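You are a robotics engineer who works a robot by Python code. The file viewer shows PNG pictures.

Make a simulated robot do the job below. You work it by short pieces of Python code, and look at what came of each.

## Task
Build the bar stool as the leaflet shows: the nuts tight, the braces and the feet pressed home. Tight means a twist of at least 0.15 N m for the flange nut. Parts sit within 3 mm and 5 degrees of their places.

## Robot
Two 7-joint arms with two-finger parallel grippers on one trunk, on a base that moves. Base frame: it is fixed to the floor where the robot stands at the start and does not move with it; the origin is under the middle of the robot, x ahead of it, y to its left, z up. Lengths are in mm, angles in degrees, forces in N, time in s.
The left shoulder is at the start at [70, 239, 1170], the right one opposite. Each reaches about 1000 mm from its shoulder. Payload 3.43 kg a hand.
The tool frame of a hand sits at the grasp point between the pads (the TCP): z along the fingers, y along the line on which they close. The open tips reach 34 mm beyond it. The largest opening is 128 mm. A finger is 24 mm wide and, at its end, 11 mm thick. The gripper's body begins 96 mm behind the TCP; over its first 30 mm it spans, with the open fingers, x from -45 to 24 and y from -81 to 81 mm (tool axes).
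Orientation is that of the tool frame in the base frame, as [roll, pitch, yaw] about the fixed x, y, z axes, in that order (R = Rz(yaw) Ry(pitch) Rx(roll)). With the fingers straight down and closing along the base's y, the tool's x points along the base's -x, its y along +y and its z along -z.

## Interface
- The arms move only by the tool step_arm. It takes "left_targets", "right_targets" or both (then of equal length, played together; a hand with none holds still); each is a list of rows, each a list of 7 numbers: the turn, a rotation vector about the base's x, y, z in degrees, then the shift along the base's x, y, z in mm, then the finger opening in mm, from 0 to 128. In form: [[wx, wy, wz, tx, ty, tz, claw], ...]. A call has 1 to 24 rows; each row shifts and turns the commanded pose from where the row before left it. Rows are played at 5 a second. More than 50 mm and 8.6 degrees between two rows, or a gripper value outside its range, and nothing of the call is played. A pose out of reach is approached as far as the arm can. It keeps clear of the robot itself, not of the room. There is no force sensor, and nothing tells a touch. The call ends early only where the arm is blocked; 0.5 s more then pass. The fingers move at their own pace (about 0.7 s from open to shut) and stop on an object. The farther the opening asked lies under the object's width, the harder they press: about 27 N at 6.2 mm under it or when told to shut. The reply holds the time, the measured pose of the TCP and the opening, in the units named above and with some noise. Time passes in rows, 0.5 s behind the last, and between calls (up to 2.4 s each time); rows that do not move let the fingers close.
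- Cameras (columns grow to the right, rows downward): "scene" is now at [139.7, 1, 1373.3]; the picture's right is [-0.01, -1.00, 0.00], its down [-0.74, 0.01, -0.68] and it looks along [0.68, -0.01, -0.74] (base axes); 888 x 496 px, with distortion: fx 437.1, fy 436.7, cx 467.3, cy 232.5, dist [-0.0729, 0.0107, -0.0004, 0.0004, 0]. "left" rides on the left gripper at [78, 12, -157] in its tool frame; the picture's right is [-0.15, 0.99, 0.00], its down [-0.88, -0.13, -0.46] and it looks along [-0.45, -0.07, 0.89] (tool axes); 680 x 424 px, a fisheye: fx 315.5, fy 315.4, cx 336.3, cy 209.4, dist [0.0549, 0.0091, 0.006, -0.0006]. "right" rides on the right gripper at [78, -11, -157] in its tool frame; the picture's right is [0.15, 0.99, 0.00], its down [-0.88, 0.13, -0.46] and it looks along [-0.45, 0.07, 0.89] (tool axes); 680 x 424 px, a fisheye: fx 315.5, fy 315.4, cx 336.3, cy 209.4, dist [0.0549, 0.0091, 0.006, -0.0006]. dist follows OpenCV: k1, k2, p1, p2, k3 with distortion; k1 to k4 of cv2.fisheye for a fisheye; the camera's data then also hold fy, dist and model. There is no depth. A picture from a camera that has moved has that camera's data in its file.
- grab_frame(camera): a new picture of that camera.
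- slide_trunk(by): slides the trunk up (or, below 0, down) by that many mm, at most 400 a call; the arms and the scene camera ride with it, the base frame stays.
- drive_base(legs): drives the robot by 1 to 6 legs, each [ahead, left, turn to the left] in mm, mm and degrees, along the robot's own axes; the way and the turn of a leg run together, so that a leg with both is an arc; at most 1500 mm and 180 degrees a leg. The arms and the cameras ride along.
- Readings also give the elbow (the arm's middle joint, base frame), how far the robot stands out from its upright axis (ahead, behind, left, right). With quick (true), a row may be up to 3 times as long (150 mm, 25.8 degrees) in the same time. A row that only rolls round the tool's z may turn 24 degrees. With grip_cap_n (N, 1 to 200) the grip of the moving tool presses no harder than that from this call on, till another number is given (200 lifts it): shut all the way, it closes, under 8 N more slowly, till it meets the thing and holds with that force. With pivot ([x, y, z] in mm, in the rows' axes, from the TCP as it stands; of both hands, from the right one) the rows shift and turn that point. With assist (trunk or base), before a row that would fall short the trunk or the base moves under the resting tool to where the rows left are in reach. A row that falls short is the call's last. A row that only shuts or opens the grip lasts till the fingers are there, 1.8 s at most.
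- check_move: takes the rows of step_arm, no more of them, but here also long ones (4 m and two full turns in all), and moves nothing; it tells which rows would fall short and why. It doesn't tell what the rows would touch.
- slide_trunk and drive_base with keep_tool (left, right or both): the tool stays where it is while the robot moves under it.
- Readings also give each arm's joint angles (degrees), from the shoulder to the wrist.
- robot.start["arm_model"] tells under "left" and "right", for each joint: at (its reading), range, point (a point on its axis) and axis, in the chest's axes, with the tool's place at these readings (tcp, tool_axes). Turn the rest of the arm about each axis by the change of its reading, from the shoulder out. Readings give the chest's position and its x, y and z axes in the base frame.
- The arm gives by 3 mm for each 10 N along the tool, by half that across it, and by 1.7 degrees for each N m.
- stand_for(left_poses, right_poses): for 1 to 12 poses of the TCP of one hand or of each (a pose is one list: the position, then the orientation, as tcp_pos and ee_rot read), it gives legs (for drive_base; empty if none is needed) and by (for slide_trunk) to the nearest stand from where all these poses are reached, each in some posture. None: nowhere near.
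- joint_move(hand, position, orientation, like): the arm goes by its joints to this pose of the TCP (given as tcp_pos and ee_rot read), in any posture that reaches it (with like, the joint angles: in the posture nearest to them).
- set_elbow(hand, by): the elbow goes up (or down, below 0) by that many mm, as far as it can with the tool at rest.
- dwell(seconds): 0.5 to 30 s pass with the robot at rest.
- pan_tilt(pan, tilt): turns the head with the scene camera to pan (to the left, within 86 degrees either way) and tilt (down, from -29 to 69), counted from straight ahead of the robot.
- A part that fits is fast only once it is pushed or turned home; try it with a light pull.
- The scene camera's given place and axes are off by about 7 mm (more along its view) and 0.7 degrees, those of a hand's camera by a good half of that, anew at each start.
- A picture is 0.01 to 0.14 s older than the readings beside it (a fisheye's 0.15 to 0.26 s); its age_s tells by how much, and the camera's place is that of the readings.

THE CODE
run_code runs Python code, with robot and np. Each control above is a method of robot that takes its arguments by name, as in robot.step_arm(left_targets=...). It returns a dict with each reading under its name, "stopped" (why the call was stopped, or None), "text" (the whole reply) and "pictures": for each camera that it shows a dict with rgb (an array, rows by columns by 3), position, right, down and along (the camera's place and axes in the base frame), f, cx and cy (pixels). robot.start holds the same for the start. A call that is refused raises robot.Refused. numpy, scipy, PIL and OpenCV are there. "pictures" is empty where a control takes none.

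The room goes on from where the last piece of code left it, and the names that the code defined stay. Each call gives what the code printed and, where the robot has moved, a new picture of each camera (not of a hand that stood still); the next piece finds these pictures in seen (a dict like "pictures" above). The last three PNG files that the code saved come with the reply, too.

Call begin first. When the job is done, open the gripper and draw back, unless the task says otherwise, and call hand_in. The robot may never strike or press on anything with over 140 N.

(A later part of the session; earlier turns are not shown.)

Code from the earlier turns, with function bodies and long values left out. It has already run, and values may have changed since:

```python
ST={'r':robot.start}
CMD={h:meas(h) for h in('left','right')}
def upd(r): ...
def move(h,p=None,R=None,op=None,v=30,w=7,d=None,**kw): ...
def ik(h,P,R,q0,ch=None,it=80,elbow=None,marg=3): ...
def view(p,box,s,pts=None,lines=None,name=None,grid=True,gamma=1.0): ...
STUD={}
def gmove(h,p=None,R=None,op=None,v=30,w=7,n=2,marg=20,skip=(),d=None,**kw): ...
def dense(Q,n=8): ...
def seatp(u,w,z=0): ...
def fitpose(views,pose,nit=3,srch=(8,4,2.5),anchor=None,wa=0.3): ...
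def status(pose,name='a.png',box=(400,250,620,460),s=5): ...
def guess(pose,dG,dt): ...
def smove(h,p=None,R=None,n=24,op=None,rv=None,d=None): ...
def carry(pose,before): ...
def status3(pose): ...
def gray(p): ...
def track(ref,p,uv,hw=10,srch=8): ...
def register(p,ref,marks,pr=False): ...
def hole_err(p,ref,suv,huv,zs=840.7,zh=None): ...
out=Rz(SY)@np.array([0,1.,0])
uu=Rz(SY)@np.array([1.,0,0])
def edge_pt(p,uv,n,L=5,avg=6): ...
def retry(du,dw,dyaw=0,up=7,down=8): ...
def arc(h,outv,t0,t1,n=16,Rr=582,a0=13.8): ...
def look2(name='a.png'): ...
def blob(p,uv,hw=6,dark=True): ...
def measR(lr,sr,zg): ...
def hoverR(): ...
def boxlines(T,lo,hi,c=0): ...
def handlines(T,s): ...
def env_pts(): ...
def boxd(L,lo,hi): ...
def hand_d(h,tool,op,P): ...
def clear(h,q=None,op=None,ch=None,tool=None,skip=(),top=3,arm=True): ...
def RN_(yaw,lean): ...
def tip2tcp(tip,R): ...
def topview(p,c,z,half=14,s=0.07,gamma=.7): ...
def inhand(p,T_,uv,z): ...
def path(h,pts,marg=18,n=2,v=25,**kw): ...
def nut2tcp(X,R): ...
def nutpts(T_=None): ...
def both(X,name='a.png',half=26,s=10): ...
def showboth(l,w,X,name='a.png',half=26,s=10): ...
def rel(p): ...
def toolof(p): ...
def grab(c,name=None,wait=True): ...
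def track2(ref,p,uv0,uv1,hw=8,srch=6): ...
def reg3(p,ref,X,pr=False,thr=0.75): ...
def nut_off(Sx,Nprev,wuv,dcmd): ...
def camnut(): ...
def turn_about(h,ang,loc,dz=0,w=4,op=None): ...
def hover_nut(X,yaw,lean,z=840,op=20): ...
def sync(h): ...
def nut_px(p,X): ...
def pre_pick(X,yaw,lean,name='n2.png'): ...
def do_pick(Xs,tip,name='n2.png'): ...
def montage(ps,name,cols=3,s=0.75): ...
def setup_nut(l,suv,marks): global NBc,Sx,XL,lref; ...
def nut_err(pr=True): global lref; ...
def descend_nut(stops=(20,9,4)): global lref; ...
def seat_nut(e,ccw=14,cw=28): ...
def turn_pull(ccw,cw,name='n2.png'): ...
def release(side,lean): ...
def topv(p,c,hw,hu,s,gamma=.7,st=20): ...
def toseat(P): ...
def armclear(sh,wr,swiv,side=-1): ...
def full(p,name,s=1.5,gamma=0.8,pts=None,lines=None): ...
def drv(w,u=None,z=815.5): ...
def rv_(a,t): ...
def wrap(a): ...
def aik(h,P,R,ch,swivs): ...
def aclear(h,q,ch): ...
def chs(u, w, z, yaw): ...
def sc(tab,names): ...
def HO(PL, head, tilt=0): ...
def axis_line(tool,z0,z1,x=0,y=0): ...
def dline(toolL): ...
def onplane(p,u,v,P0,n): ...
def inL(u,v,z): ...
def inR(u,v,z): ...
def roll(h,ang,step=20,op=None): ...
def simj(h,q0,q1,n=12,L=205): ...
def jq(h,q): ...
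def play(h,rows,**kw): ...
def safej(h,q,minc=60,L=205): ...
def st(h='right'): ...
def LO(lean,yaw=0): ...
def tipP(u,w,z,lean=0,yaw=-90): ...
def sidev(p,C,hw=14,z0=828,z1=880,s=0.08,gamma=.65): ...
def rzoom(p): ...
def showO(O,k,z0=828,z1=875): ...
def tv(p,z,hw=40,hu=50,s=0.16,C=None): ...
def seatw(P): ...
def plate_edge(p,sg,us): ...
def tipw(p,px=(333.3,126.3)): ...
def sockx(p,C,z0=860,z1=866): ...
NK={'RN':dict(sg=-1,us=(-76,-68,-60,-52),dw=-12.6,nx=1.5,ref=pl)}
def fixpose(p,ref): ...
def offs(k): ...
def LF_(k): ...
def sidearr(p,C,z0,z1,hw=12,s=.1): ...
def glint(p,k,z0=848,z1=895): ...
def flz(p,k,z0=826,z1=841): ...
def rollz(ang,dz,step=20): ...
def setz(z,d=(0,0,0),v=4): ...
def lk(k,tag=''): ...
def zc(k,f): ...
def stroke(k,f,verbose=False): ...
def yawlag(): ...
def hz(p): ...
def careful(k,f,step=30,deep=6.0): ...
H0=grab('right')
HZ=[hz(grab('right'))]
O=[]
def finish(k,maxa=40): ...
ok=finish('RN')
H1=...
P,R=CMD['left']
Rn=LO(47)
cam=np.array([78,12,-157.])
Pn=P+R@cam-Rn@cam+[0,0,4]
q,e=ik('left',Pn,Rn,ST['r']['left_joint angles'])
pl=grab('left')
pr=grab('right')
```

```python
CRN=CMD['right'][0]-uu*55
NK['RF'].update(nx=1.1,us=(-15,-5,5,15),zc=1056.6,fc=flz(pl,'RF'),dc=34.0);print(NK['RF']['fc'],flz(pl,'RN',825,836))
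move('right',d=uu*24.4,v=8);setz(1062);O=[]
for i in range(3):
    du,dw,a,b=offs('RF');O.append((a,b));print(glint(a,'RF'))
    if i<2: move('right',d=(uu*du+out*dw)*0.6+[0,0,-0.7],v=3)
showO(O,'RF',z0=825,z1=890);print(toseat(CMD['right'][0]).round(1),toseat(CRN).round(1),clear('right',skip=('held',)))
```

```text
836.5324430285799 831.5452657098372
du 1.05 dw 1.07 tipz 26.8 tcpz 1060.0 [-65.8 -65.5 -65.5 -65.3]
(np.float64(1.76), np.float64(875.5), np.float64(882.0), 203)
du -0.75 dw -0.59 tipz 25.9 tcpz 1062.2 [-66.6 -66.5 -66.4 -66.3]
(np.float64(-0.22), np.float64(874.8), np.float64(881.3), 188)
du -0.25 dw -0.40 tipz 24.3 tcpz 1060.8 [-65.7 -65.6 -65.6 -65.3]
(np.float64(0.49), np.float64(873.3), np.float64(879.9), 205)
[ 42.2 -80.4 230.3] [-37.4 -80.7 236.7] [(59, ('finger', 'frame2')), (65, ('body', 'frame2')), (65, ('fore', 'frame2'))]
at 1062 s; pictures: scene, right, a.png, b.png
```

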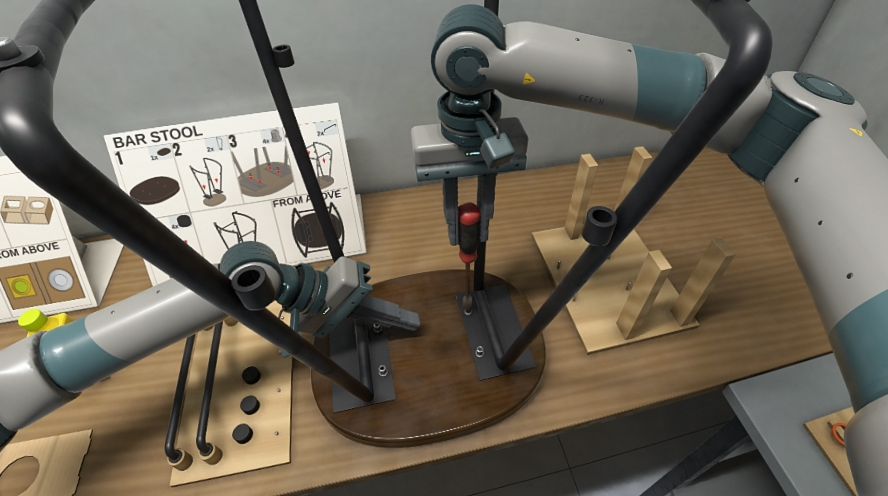

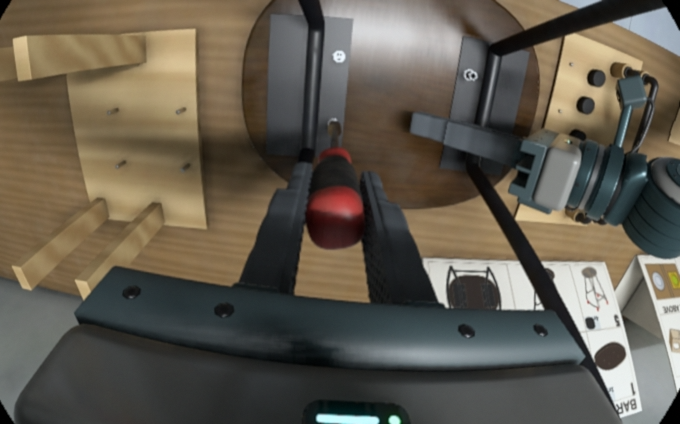

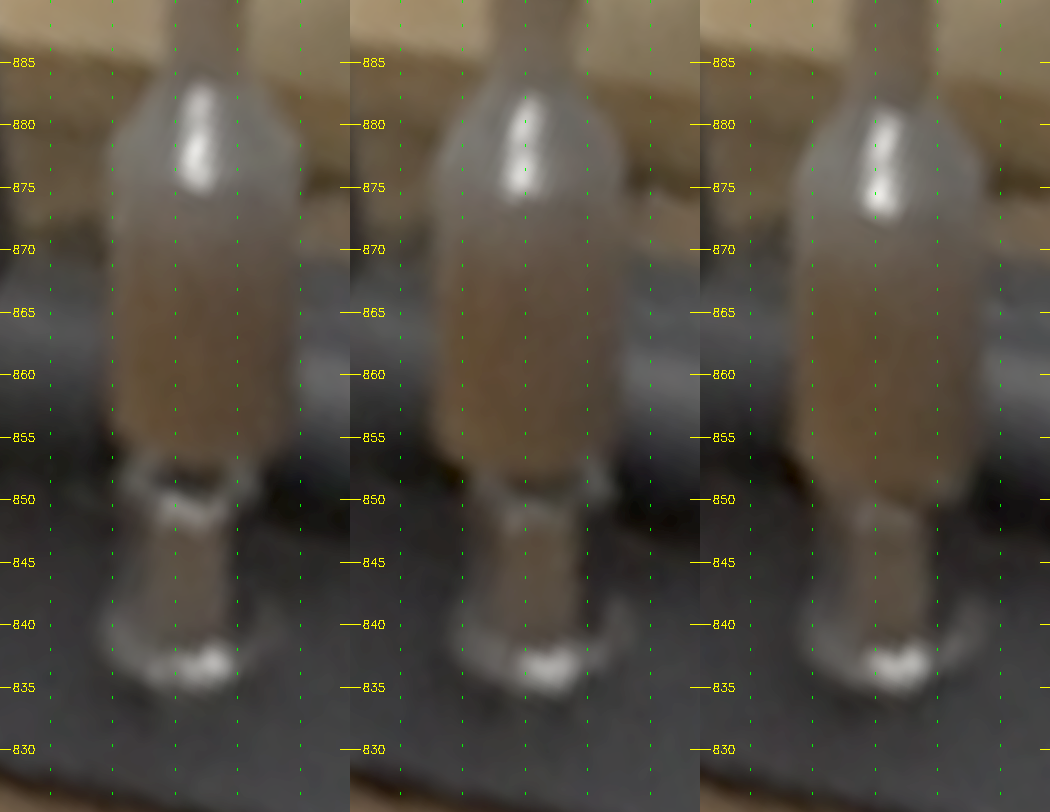

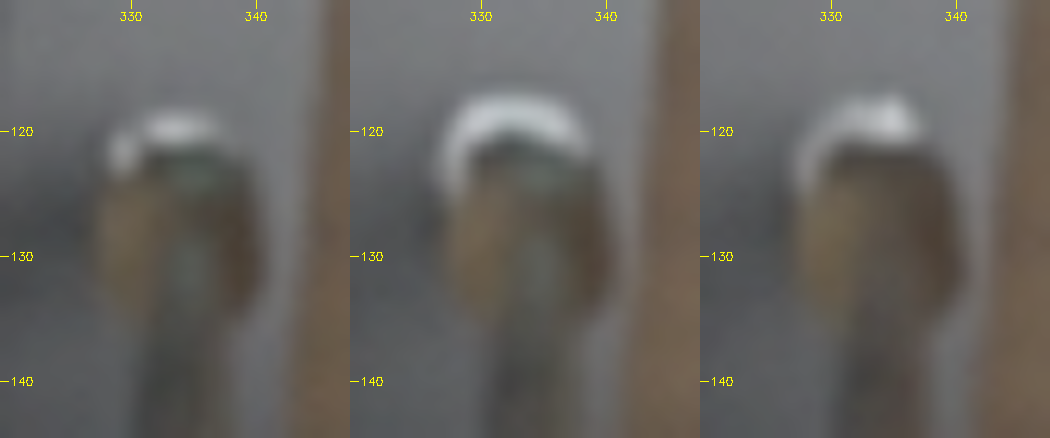

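```python
setz(1062);r=upd(robot.set_elbow(hand='right',by=25))
roll('right',-150-ST['r']['right_joint angles'][6]);st()
O=[];f=NK['RF']['fc']
for i in range(4):
    f1=stroke('RF',f)
    if f1 is None or f-f1<0.3: break
    f=f1
lk('RF');st();showO(O[-5:],'RF',z0=825,z1=885)
```

```text
J [  88   23  -82  104  -90   97 -150] elb [ 628 -378 1260] tcp [717.3, -53.1, 1061.9] [179.8, 0.1, -128.8] ch 1266.9
 down J7 -150 x 0.7 glint 870.9 flange 836.75 diff 34.2 z 1056.4 cmd 1054.0 op 30.2 42
 turn J7 152 x 0.5 glint 870.0 flange 835.63 diff 34.4 z 1056.8 cmd 1054.0 op 30.2 49
stroke: nut down 1.11  now 835.63 engaged False
 down J7 -150 x 1.5 glint 869.5 flange 835.87 diff 33.6 z 1057.1 cmd 1053.1 op 30.2 42
 turn J7 151 x 0.1 glint 868.9 flange 834.98 diff 33.9 z 1054.9 cmd 1053.1 op 30.1 46
stroke: nut down 0.89  now 834.98 engaged False
 down J7 -150 x 0.6 glint 869.7 flange 834.73 diff 35.0 z 1057.1 cmd 1052.4 op 30.1 42
 turn J7 152 x -0.2 glint 868.5 flange 834.12 diff 34.4 z 1054.5 cmd 1052.4 op 30.1 50
stroke: nut down 0.61  now 834.12 engaged False
 down J7 -150 x -0.0 glint 868.2 flange 834.21 diff 34.0 z 1054.6 cmd 1051.6 op 30.1 41
 turn J7 152 x 0.3 glint 867.3 flange 833.63 diff 33.7 z 1054.2 cmd 1051.6 op 30.1 47
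stroke: nut down 0.57  now 833.63 engaged False
 J7 -150 x 0.5 glint 872.2 flange 833.45 diff 38.7 z 1057.8 cmd 1057.7 op 30.1 43
J [  86   23  -83  105  -92   96 -150] elb [ 628 -378 1259] tcp [716.1, -51.9, 1057.8] [-180.0, -0.1, -128.8] ch 1280.7
at 1106 s; pictures: scene, right, a.png
```

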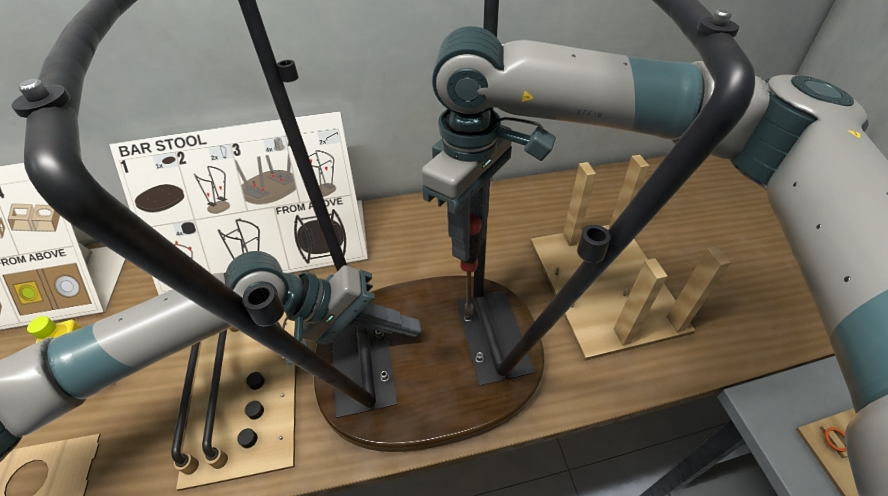

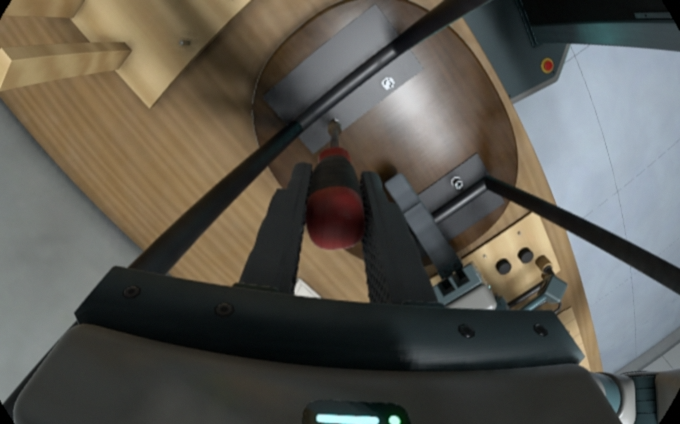

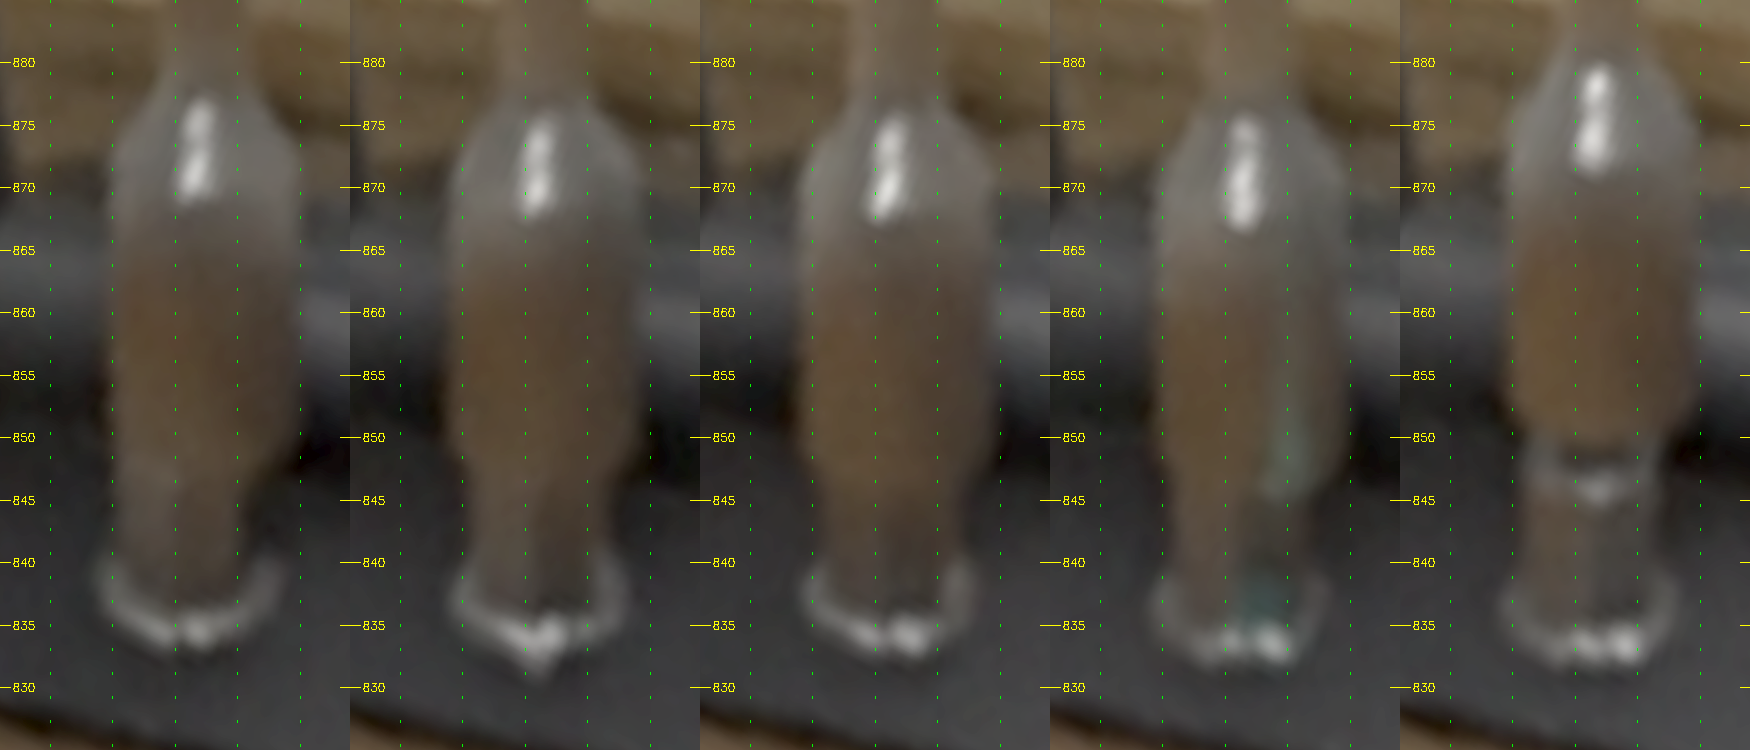

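```python
move('right',d=uu*0.7+out*0.2,v=2)
O=[];f=stroke('RF',833.5)
f,t=careful('RF',f,step=25)
st();showO(O[-5:],'RF',z0=825,z1=885)
```

```text
down J7 -150 x 0.3 glint 867.5 flange 833.48 diff 34.0 z 1054.7 cmd 1051.0 op 30.1 42
 turn J7 151 x -0.2 glint 867.3 flange 832.44 diff 34.9 z 1053.7 cmd 1051.0 op 30.1 47
stroke: nut down 1.04  now 832.44 engaged False
 down J7 -151 x 0.6 glint 867.2 flange 832.79 diff 34.4 z 1053.4 cmd 1049.9 op 30.1 40
 25 lag 0.1 J7 -126 x 0.4 glint 866.2 flange 832.45 diff 33.8 z 1053.4 cmd 1049.9 op 30.1 51
 50 lag 0.1 J7 -101 x 0.1 glint 866.0 flange 832.40 diff 33.6 z 1053.3 cmd 1049.9 op 30.1 59
 75 lag 0.2 J7 -76 x -0.4 glint 866.1 flange 832.21 diff 33.9 z 1053.2 cmd 1049.9 op 30.1 65
 100 lag 0.2 J7 -51 x -1.3 glint 865.5 flange 832.22 diff 33.3 z 1053.2 cmd 1049.9 op 30.1 56
 125 lag 0.2 J7 -26 x -1.9 glint 865.5 flange 832.39 diff 33.1 z 1052.1 cmd 1049.9 op 30.1 44
 150 lag 0.2 J7 0 x -2.1 glint 865.8 flange 832.28 diff 33.5 z 1052.0 cmd 1049.9 op 30.1 43
 175 lag 0.2 J7 24 x -2.3 glint 866.0 flange 832.12 diff 33.9 z 1051.5 cmd 1049.9 op 30.1 41
 200 lag 0.4 J7 49 x -2.2 glint 866.2 flange 831.77 diff 34.4 z 1051.5 cmd 1049.9 op 30.1 48
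 225 lag 0.3 J7 74 x -1.6 glint 866.6 flange 831.77 diff 34.8 z 1052.2 cmd 1049.9 op 30.1 39
 250 lag 0.4 J7 99 x -1.1 glint 866.5 flange 831.65 diff 34.8 z 1052.2 cmd 1049.9 op 30.1 25
 275 lag 0.4 J7 124 x -0.5 glint 866.1 flange 831.64 diff 34.5 z 1052.1 cmd 1049.9 op 30.1 27
 300 lag -0.1 J7 149 x -0.8 glint 865.0 flange 831.58 diff 33.4 z 1050.8 cmd 1049.9 op 30.1 49
 302 lag 0.3 J7 151 x -0.8 glint 865.0 flange 831.64 diff 33.4 z 1050.7 cmd 1049.9 op 30.0 48
J [  86   23  -83  104  -92   96 -150] elb [ 627 -378 1263] tcp [718.6, -51.5, 1054.3] [179.7, -0.1, -128.6] ch 1281.2
at 1143 s; pictures: scene, a.png
```

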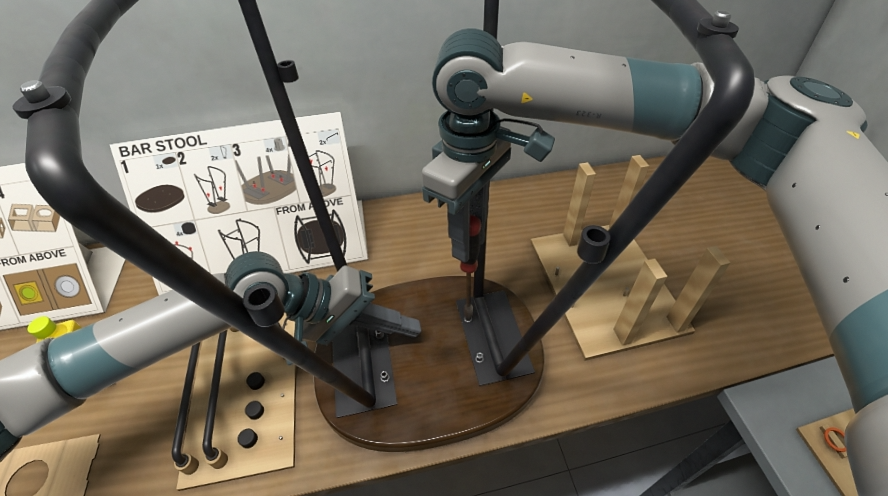

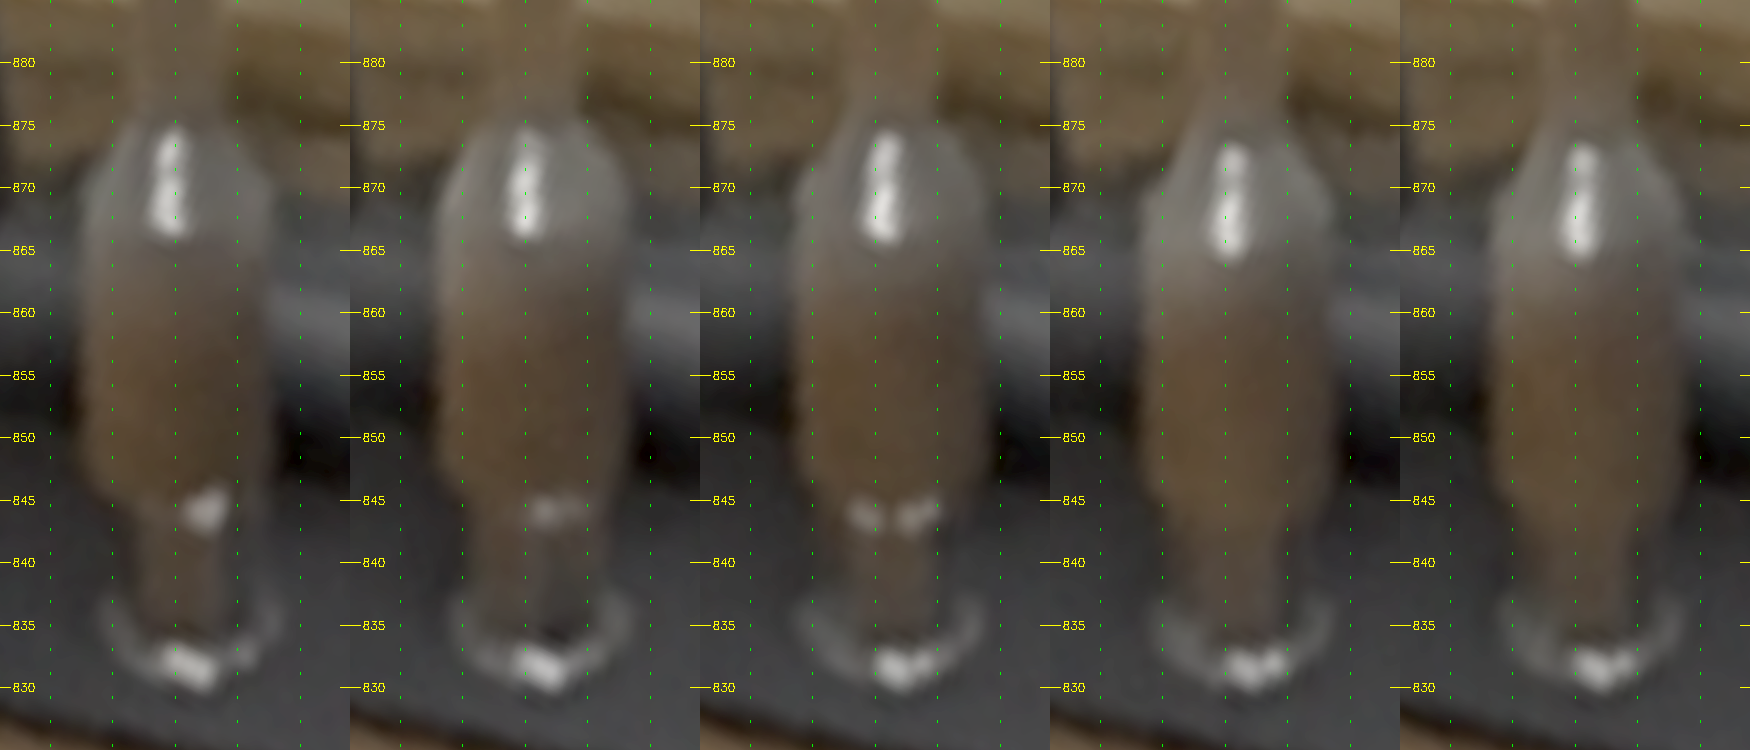

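```python
def engage(k,f,tries=4,j0=-100):
    for t in range(tries):
        setz(zc(k,f)+3.5);roll('right',j0-ST['r']['right_joint angles'][6])
        for i in range(2):
            du,dw,a,b=offs(k)
            if np.hypot(du,dw)<0.6: break
            move('right',d=(uu*np.clip(du,-2,2)+out*np.clip(dw,-2,2))*0.7,v=3)
        setz(zc(k,f)-2.3,v=3)
        for i in range(9):
            g,f1=lk(k,' try%d'%t)
            if g[1]-f1<NK[k]['dc']-1.2:
                setz(zc(k,f)-6.5,v=3);g,f1=lk(k,' deep')
                if g[1]-f1<NK[k]['dc']-4: return True
                setz(zc(k,f)-2.3,v=3)
            roll('right',9,step=5)
    setz(zc(k,f)+4);return False
O=[];ok=engage('RF',831.6,tries=2);print(ok);showO(O[-5:],'RF',z0=825,z1=885)
```

```text
du 0.55 dw 0.94 tipz 19.8 tcpz 1054.8 [-66.5 -66.2 -66.2 -66.1]
du 0.35 dw 0.29 tipz 19.0 tcpz 1055.2 [-66.7 -66.4 -66.4 -66.3]
 try0 J7 -100 x -0.8 glint 865.8 flange 831.70 diff 34.1 z 1051.7 cmd 1049.4 op 30.0 59
 try0 J7 -91 x -1.0 glint 865.1 flange 831.62 diff 33.5 z 1051.7 cmd 1049.4 op 30.0 62
 try0 J7 -82 x -1.1 glint 865.1 flange 831.37 diff 33.7 z 1051.5 cmd 1049.4 op 30.0 64
 try0 J7 -73 x -1.3 glint 865.3 flange 831.47 diff 33.8 z 1051.5 cmd 1049.4 op 30.0 64
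 try0 J7 -64 x -1.5 glint 865.4 flange 831.51 diff 33.9 z 1051.4 cmd 1049.4 op 30.0 62
 try0 J7 -55 x -1.5 glint 865.4 flange 831.55 diff 33.9 z 1052.5 cmd 1049.4 op 30.0 58
 try0 J7 -46 x -1.7 glint 865.3 flange 831.52 diff 33.8 z 1052.5 cmd 1049.4 op 30.0 55
 try0 J7 -37 x -1.7 glint 865.3 flange 831.62 diff 33.7 z 1052.8 cmd 1049.4 op 30.0 52
 try0 J7 -28 x -2.1 glint 865.6 flange 831.63 diff 34.0 z 1052.2 cmd 1049.4 op 30.0 46
du -0.05 dw -0.86 tipz 19.2 tcpz 1053.6 [-66.5 -66.1 -65.9 -65.9]
du -0.35 dw 0.50 tipz 18.6 tcpz 1055.3 [-65.9 -65.6 -65.5 -65.4]
 try1 J7 -100 x -0.4 glint 865.0 flange 831.57 diff 33.4 z 1051.5 cmd 1049.4 op 30.0 59
 try1 J7 -91 x -1.3 glint 865.3 flange 831.63 diff 33.7 z 1052.6 cmd 1049.4 op 30.0 63
 try1 J7 -82 x -1.9 glint 865.3 flange 831.55 diff 33.7 z 1052.6 cmd 1049.4 op 30.0 65
 try1 J7 -73 x -1.9 glint 865.4 flange 831.50 diff 33.9 z 1052.6 cmd 1049.4 op 30.0 65
 try1 J7 -64 x -1.6 glint 865.4 flange 831.64 diff 33.8 z 1052.5 cmd 1049.4 op 30.0 63
 try1 J7 -55 x -1.4 glint 865.4 flange 831.50 diff 33.9 z 1051.9 cmd 1049.4 op 30.0 59
 try1 J7 -46 x -1.0 glint 865.1 flange 831.55 diff 33.6 z 1051.6 cmd 1049.4 op 30.0 56
 try1 J7 -37 x -1.0 glint 865.1 flange 831.52 diff 33.6 z 1051.9 cmd 1049.4 op 30.0 52
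 try1 J7 -28 x -0.9 glint 865.1 flange 831.52 diff 33.6 z 1051.8 cmd 1049.4 op 30.0 47
False
at 1176 s; pictures: scene, right, a.png
```

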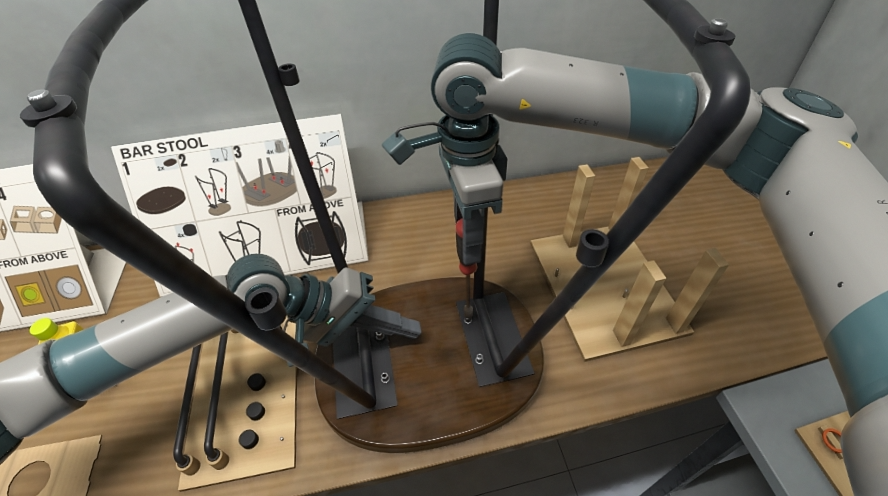

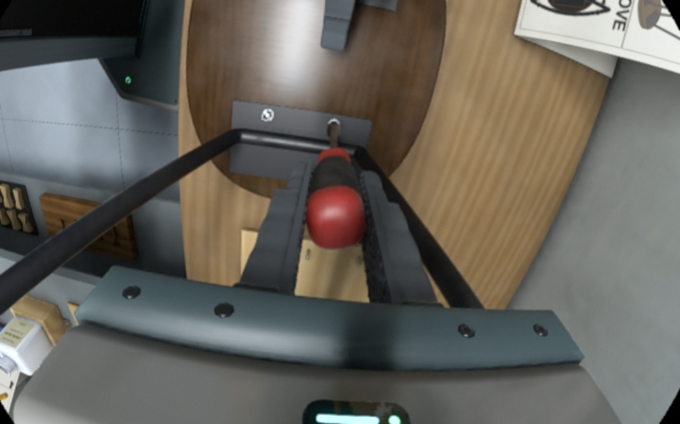

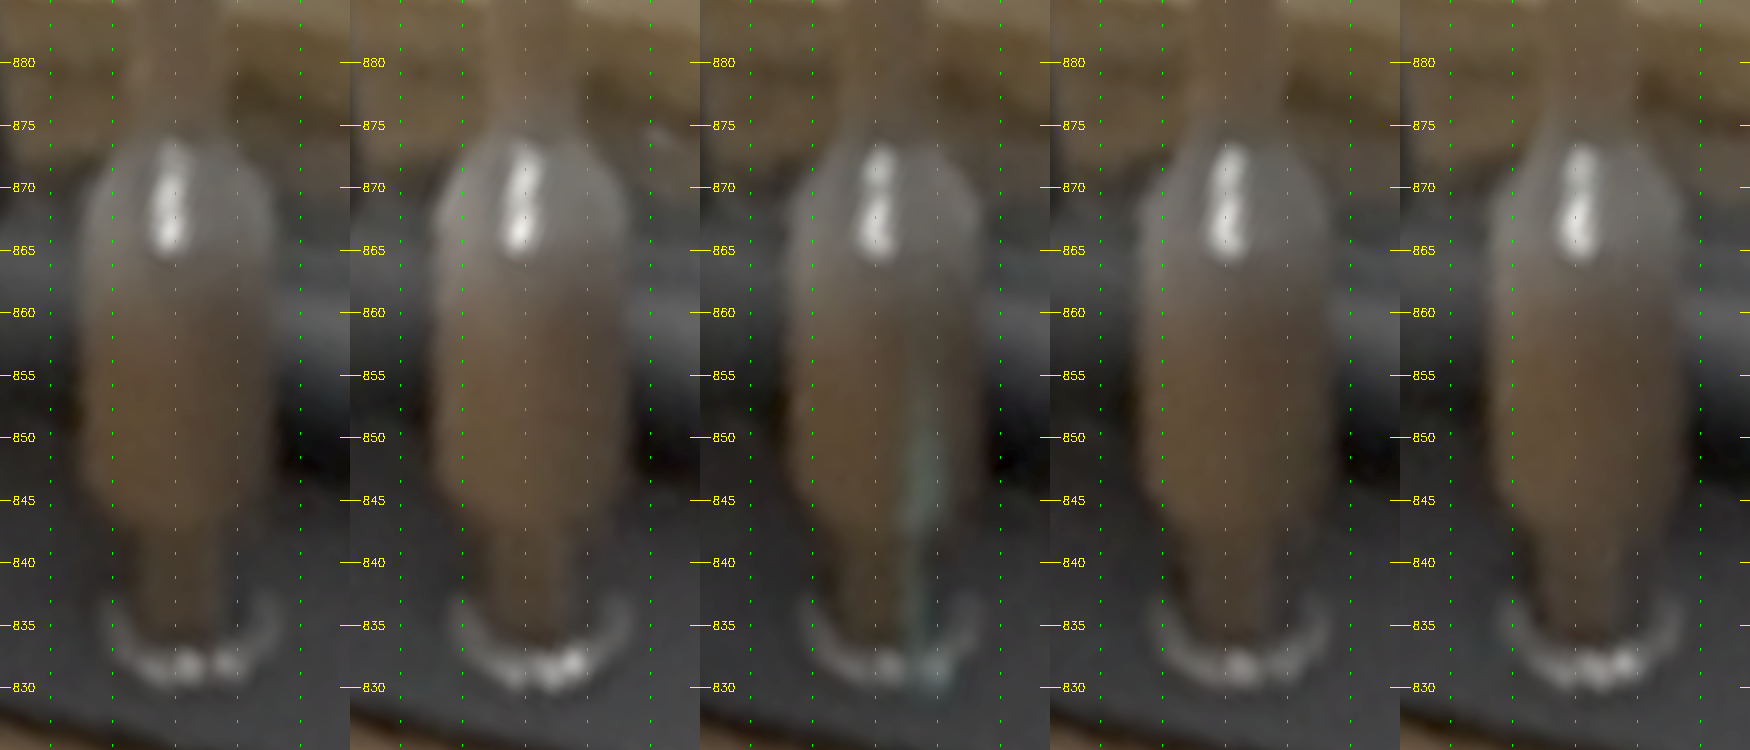

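```python
def spiral(k,f,rmax=2.0,turns=4,osc=3.5,load=1.8):
    setz(zc(k,f)-load,v=3);g,f1=lk(k,' touch')
    def got(g,f1): return g[1]-f1<NK[k]['dc']-1.0
    n=turns*12;t=np.arange(n+1);r=rmax*t/n
    XY=np.c_[r*np.cos(t*np.pi/6),r*np.sin(t*np.pi/6)];A=osc*np.sin(t*2*np.pi/4.8);P0=CMD['right'][0].copy()
    for i in range(0,n+1,12):
        if got(g,f1):
            P=P0.copy();P[2]=CMD['right'][0][2];move('right',P,v=1)
            setz(zc(k,f)-4,v=3);g,f1=lk(k,' deeper')
            if g[1]-f1<NK[k]['dc']-2.5:
                setz(zc(k,f)-6.5,v=3);g,f1=lk(k,' deep');return True
            setz(zc(k,f)-load,v=3)
        if i==n: break
        z=CMD['right'][1][:,2];rows=[];cur=(CMD['right'][0]-P0)[:2]
        for j in range(i+1,i+13):
            d=XY[j]-cur;cur=XY[j];rows.append(list(z*(A[j]-A[j-1]))+[d[0],d[1],0,0])
        play('right',rows);g,f1=lk(k,' r%.1f'%r[i+12])
    P0[2]=zc(k,f)+4;move('right',P0,v=3);return False
def hover(k,f,j0,n=2):
    setz(zc(k,f)+3);roll('right',j0-ST['r']['right_joint angles'][6]);s=[]
    for i in range(n):
        du,dw,a,b=offs(k);move('right',d=(uu*np.clip(du,-2,2)+out*np.clip(dw,-2,2))/(i+1.3),v=3)
O=[];hover('RF',831.6,-92);ok=spiral('RF',831.6);print(ok);showO(O[-5:],'RF',z0=825,z1=885)
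```

```text
du 0.35 dw 0.91 tipz 19.1 tcpz 1054.7 [-66.5 -66.1 -66.  -65.9]
du -0.05 dw 0.82 tipz 19.1 tcpz 1054.7 [-66.5 -66.  -66.1 -65.8]
 touch J7 -92 x -2.0 glint 865.4 flange 831.46 diff 33.9 z 1052.7 cmd 1049.9 op 29.9 63
 r0.5 J7 -92 x -2.6 glint 865.3 flange 831.61 diff 33.7 z 1052.4 cmd 1049.9 op 29.9 63
 r1.0 J7 -93 x -2.9 glint 864.9 flange 831.55 diff 33.4 z 1051.9 cmd 1049.9 op 29.9 61
 r1.5 J7 -92 x -2.9 glint 865.0 flange 831.64 diff 33.4 z 1051.9 cmd 1049.9 op 29.9 62
 r2.0 J7 -93 x -3.1 glint 864.9 flange 831.62 diff 33.3 z 1052.2 cmd 1049.9 op 29.5 60
False
at 1195 s; pictures: scene, right, a.png
```

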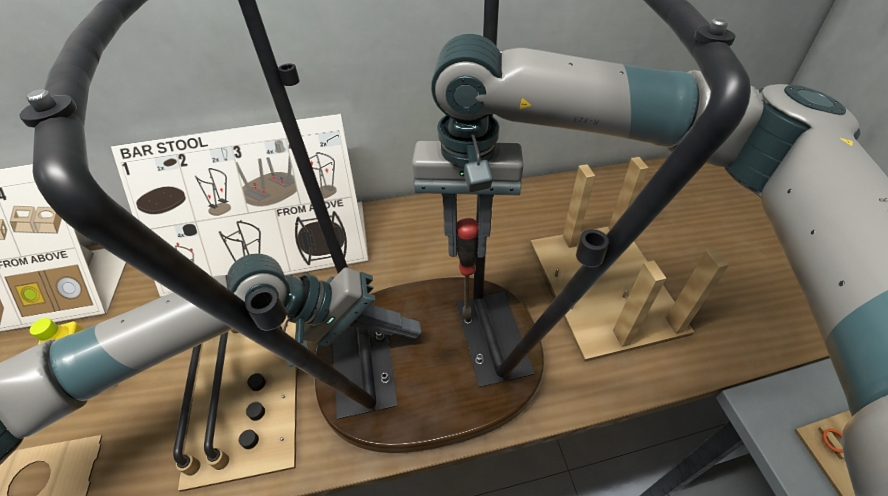

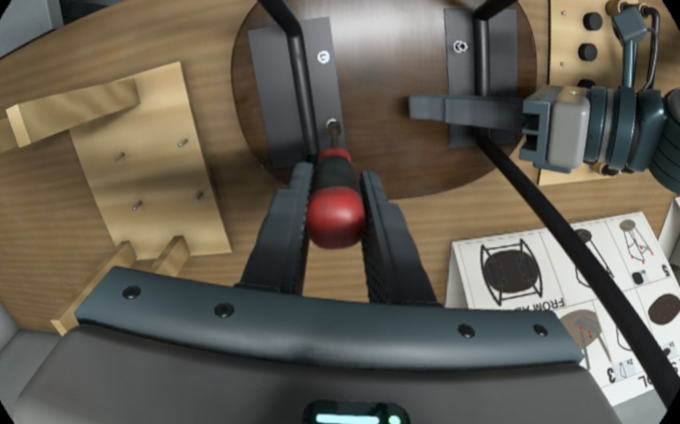

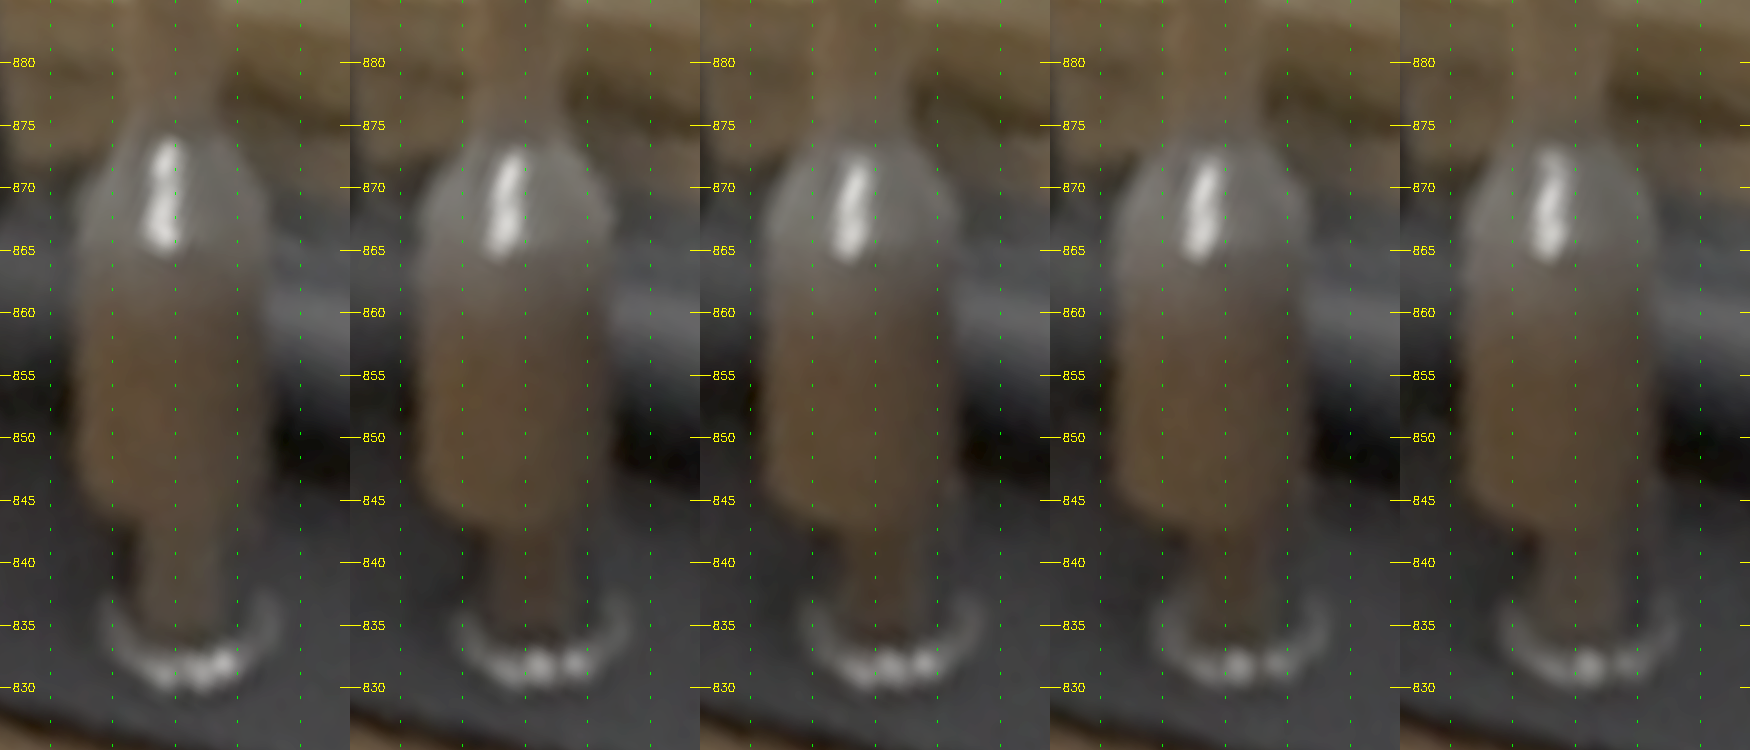

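```python
def dirs(k):
    d=np.r_[STUD[k][:2],0]-np.array(NK[k]['ref']['position']);tn=-(840-NK[k]['ref']['position'][2])/np.hypot(d[0],d[1]);d[2]=0;d/=np.linalg.norm(d);return np.cross(d,[0,0,1.]),d,tn
def steer(k,f,xb,n=8,load=1.5,osc=4,gain=0.7):
    ex,ed,tn=dirs(k);setz(zc(k,f)-load,v=3);P0=CMD['right'][0].copy();dc=NK[k]['dc']
    for i in range(n+1):
        g,f1=lk(k,' s%d'%i);x=g[0]-NK[k]['nx']-xb;dd=(g[1]-f-dc)
        if dd<-0.9 and abs(x)<0.5:
            setz(zc(k,f)-load-2,v=3);g,f1=lk(k,' deeper')
            if g[1]-f-dc<-2.5:
                setz(zc(k,f)-6.5,v=3);lk(k,' deep');return True
            setz(zc(k,f)-load,v=3)
        if i==n: break
        e=ex*x+ed*np.clip(dd/tn,-1.5,1.5);d=-gain*e
        if np.linalg.norm((CMD['right'][0]+d-P0)[:2])>5: print('too far');break
        z=CMD['right'][1][:,2];A=np.array([0,1,1,0,-1,-1,0,1,1,0,-1,-1,0])*osc;rows=[]
        for j in range(1,len(A)): rows.append(list(z*(A[j]-A[j-1]))+list(d/4 if j<=4 else d*0)+[0])
        play('right',rows)
    setz(zc(k,f)+4);return False
print(dirs('RF'))
O=[];ex,ed,tn=dirs('RF');move('right',d=ex*1.8+ed*0.8,v=3);roll('right',1)
ok=steer('RF',831.56,-0.75);print(ok);showO(O[-5:],'RF',z0=825,z1=885)
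```

```text
(array([-0.8648639 , -0.50200641,  0.        ]), array([ 0.50200641, -0.8648639 ,  0.        ]), np.float64(0.5535784196689357))
 s0 J7 -91 x -1.0 glint 865.1 flange 831.46 diff 33.6 z 1052.6 cmd 1050.1 op 29.5 63
 s1 J7 -91 x -0.6 glint 865.3 flange 831.64 diff 33.7 z 1051.7 cmd 1050.1 op 29.5 63
 s2 J7 -91 x -0.3 glint 862.6 flange 831.54 diff 31.1 z 1049.2 cmd 1050.1 op 29.5 62
 deeper J7 -91 x -0.4 glint 861.5 flange 831.46 diff 30.0 z 1047.3 cmd 1048.1 op 29.5 63
 deep J7 -91 x -0.7 glint 858.9 flange 831.56 diff 27.3 z 1045.3 cmd 1045.1 op 29.5 60
True
at 1207 s; pictures: scene, right, a.png
```

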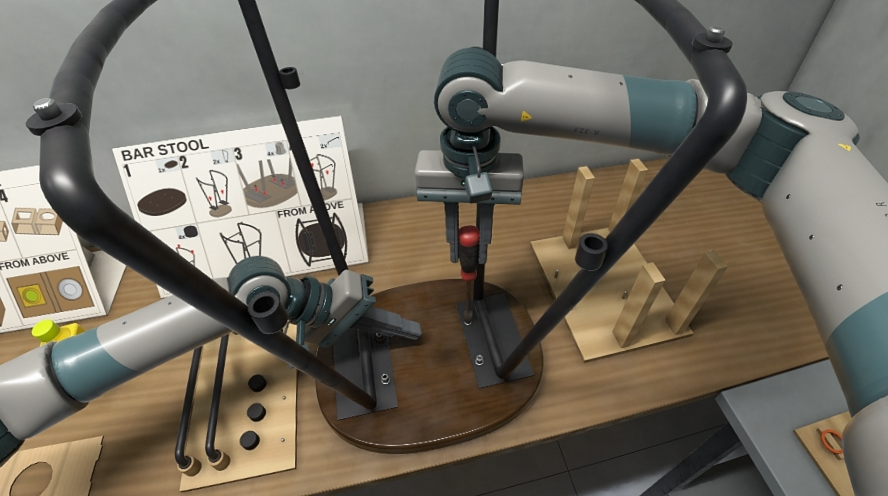

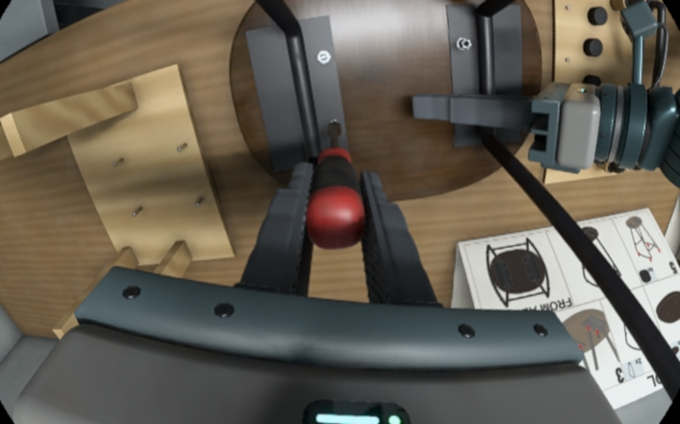

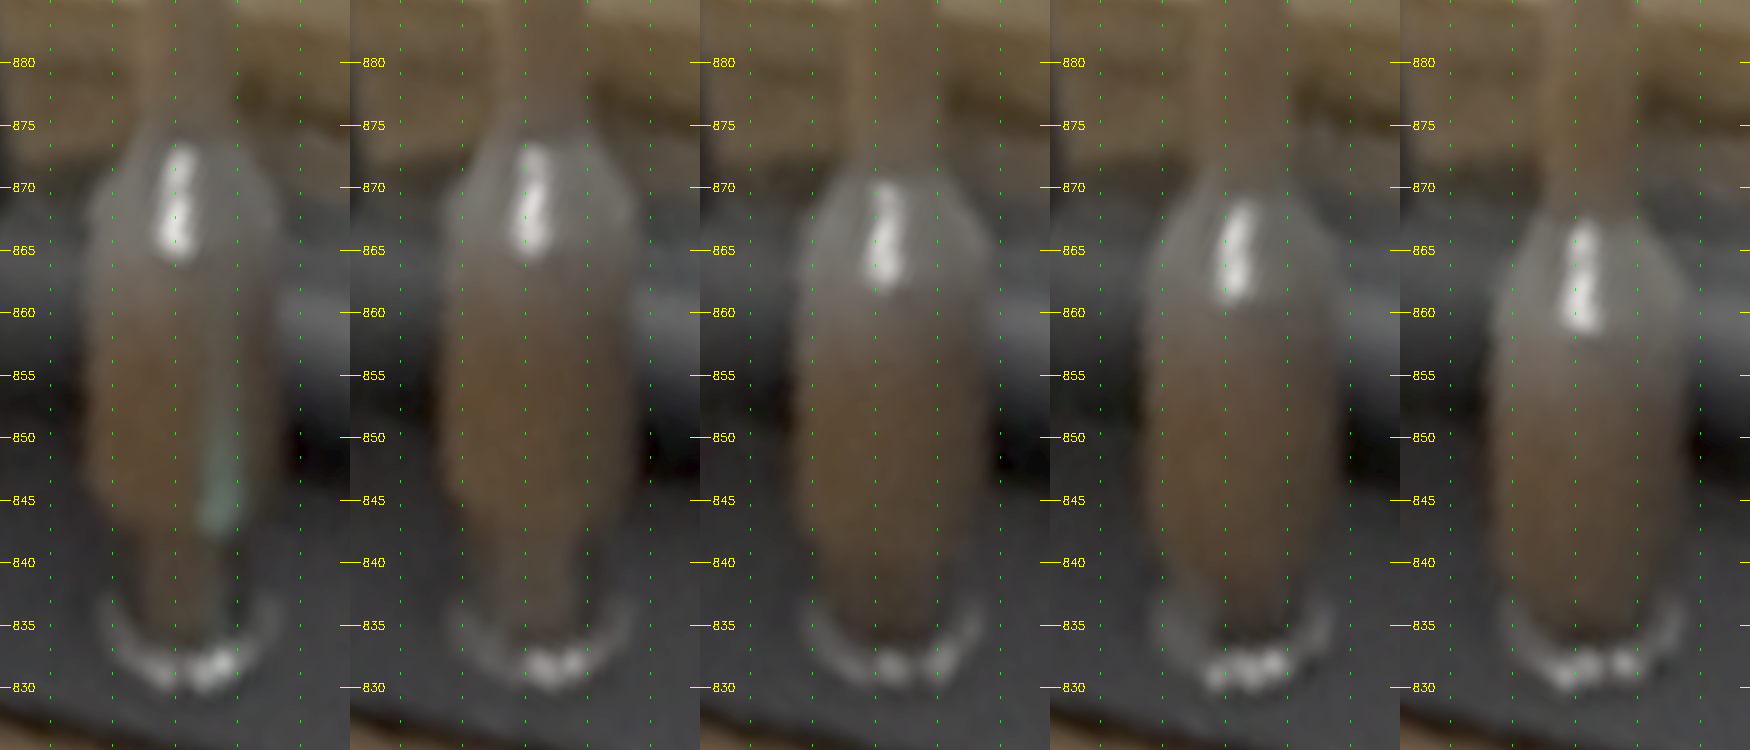

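```python
def tighten(k,maxa=150,step=4):
    O.clear();op0=ST['r']['right_opening'];lk(k,'start');t=0;n=0
    while t<maxa and ST['r']['right_joint angles'][6]<150:
        roll('right',step,step=step);t+=step;L=yawlag();lk(k,'+%d lag %.1f'%(t,L))
        n=n+1 if L>1.1 else 0
        if ST['r']['right_opening']>op0+0.25 or n>=2: break
    else: print('NO RESISTANCE');return False
    roll('right',-5,step=3);lk(k,'unload lag %.1f'%yawlag());return True
offs('RF')
ok=tighten('RF');print(ok)
if ok: setz(1061,v=3);lk('RF','up')
showO(O[:1]+O[-4:],'RF',z0=825,z1=875)
```

```text
du 0.35 dw 0.90 tipz 9.1 tcpz 1045.3 [-66.2 -65.9 -65.8 -65.8]
start J7 -91 x -0.7 glint 858.6 flange 831.44 diff 27.2 z 1045.3 cmd 1045.1 op 29.4 60
+4 lag 0.1 J7 -87 x -0.6 glint 857.8 flange 831.54 diff 26.3 z 1045.0 cmd 1045.1 op 29.4 62
+8 lag 0.2 J7 -83 x -0.6 glint 859.0 flange 831.45 diff 27.6 z 1045.7 cmd 1045.1 op 29.4 63
+12 lag 0.2 J7 -79 x -0.6 glint 859.0 flange 831.56 diff 27.4 z 1045.6 cmd 1045.1 op 29.4 64
+16 lag 0.1 J7 -76 x -0.6 glint 857.8 flange 831.57 diff 26.2 z 1044.9 cmd 1045.1 op 29.4 63
+20 lag 0.3 J7 -71 x -0.5 glint 857.8 flange 831.52 diff 26.3 z 1044.5 cmd 1045.1 op 29.4 63
+24 lag 0.3 J7 -67 x -0.5 glint 857.8 flange 831.56 diff 26.2 z 1044.5 cmd 1045.1 op 29.4 62
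+28 lag 0.3 J7 -63 x -0.5 glint 857.7 flange 831.46 diff 26.2 z 1044.4 cmd 1045.1 op 29.4 60
+32 lag 0.3 J7 -59 x -0.5 glint 857.7 flange 831.44 diff 26.3 z 1043.3 cmd 1045.1 op 29.4 58
+36 lag 0.3 J7 -55 x -0.4 glint 857.7 flange 831.53 diff 26.2 z 1045.1 cmd 1045.1 op 29.4 57
+40 lag 0.4 J7 -51 x -0.5 glint 857.7 flange 831.57 diff 26.1 z 1045.0 cmd 1045.1 op 29.4 55
+44 lag 0.3 J7 -47 x -0.5 glint 857.7 flange 831.55 diff 26.1 z 1045.1 cmd 1045.1 op 29.4 53
+48 lag 0.3 J7 -43 x -0.4 glint 857.7 flange 831.57 diff 26.1 z 1045.1 cmd 1045.1 op 29.4 52
+52 lag 0.1 J7 -39 x -0.7 glint 857.7 flange 831.69 diff 26.0 z 1043.8 cmd 1045.1 op 29.4 49
+56 lag 0.1 J7 -35 x -0.5 glint 857.6 flange 831.59 diff 26.0 z 1043.2 cmd 1045.1 op 29.4 50
+60 lag 0.3 J7 -31 x -0.5 glint 857.6 flange 831.54 diff 26.1 z 1043.2 cmd 1045.1 op 29.4 47
+64 lag 0.4 J7 -27 x -0.4 glint 857.6 flange 831.52 diff 26.1 z 1043.1 cmd 1045.1 op 29.4 45
+68 lag 0.2 J7 -23 x -0.4 glint 857.6 flange 831.41 diff 26.2 z 1043.3 cmd 1045.1 op 29.4 41
+72 lag 0.2 J7 -19 x -0.5 glint 857.6 flange 831.45 diff 26.1 z 1044.1 cmd 1045.1 op 29.4 40
+76 lag 0.4 J7 -16 x -0.5 glint 857.6 flange 831.51 diff 26.1 z 1043.3 cmd 1045.1 op 29.4 39
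+80 lag 0.3 J7 -12 x -0.5 glint 857.6 flange 831.41 diff 26.2 z 1043.2 cmd 1045.1 op 29.4 39
+84 lag 0.4 J7 -8 x -0.6 glint 857.7 flange 831.38 diff 26.3 z 1043.2 cmd 1045.1 op 29.4 40
+88 lag 0.2 J7 -3 x -0.6 glint 857.7 flange 831.55 diff 26.1 z 1044.3 cmd 1045.1 op 29.4 41
+92 lag 0.4 J7 1 x -0.5 glint 857.6 flange 831.54 diff 26.1 z 1044.5 cmd 1045.1 op 29.4 43
+96 lag 0.2 J7 5 x -0.5 glint 857.6 flange 831.63 diff 26.0 z 1044.8 cmd 1045.1 op 29.4 44
+100 lag 0.1 J7 9 x -0.5 glint 857.6 flange 831.55 diff 26.0 z 1043.6 cmd 1045.1 op 29.4 44
+104 lag 0.2 J7 13 x -0.5 glint 857.5 flange 831.52 diff 26.0 z 1043.5 cmd 1045.1 op 29.4 43
+108 lag 0.5 J7 16 x -0.5 glint 857.5 flange 831.48 diff 26.0 z 1043.5 cmd 1045.1 op 29.4 42
+112 lag 0.5 J7 20 x -0.5 glint 857.5 flange 831.55 diff 26.0 z 1043.5 cmd 1045.1 op 29.4 40
+116 lag 0.5 J7 24 x -0.5 glint 857.4 flange 831.60 diff 25.8 z 1043.4 cmd 1045.1 op 29.4 38
+120 lag 0.4 J7 28 x -0.5 glint 857.4 flange 831.43 diff 26.0 z 1043.4 cmd 1045.1 op 29.4 38
+124 lag 0.3 J7 32 x -0.6 glint 857.1 flange 831.47 diff 25.6 z 1043.3 cmd 1045.1 op 29.4 38
+128 lag 0.5 J7 36 x -0.6 glint 857.0 flange 831.50 diff 25.5 z 1043.2 cmd 1045.1 op 29.4 39
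+132 lag 0.7 J7 40 x -0.6 glint 857.0 flange 831.52 diff 25.5 z 1043.2 cmd 1045.1 op 29.4 41
+136 lag 0.4 J7 44 x -0.5 glint 857.0 flange 831.48 diff 25.5 z 1043.1 cmd 1045.1 op 29.4 45
+140 lag 0.8 J7 48 x -0.5 glint 857.0 flange 831.53 diff 25.5 z 1043.1 cmd 1045.1 op 29.4 47
+144 lag 0.6 J7 52 x -0.6 glint 856.7 flange 831.42 diff 25.3 z 1042.9 cmd 1045.1 op 29.4 48
+148 lag 0.6 J7 56 x -0.5 glint 857.1 flange 831.82 diff 25.3 z 1042.3 cmd 1045.1 op 29.4 48
+152 lag 0.8 J7 60 x -0.5 glint 857.1 flange 831.63 diff 25.5 z 1042.2 cmd 1045.1 op 29.4 49
NO RESISTANCE
False
at 1252 s; pictures: scene, right, a.png
```

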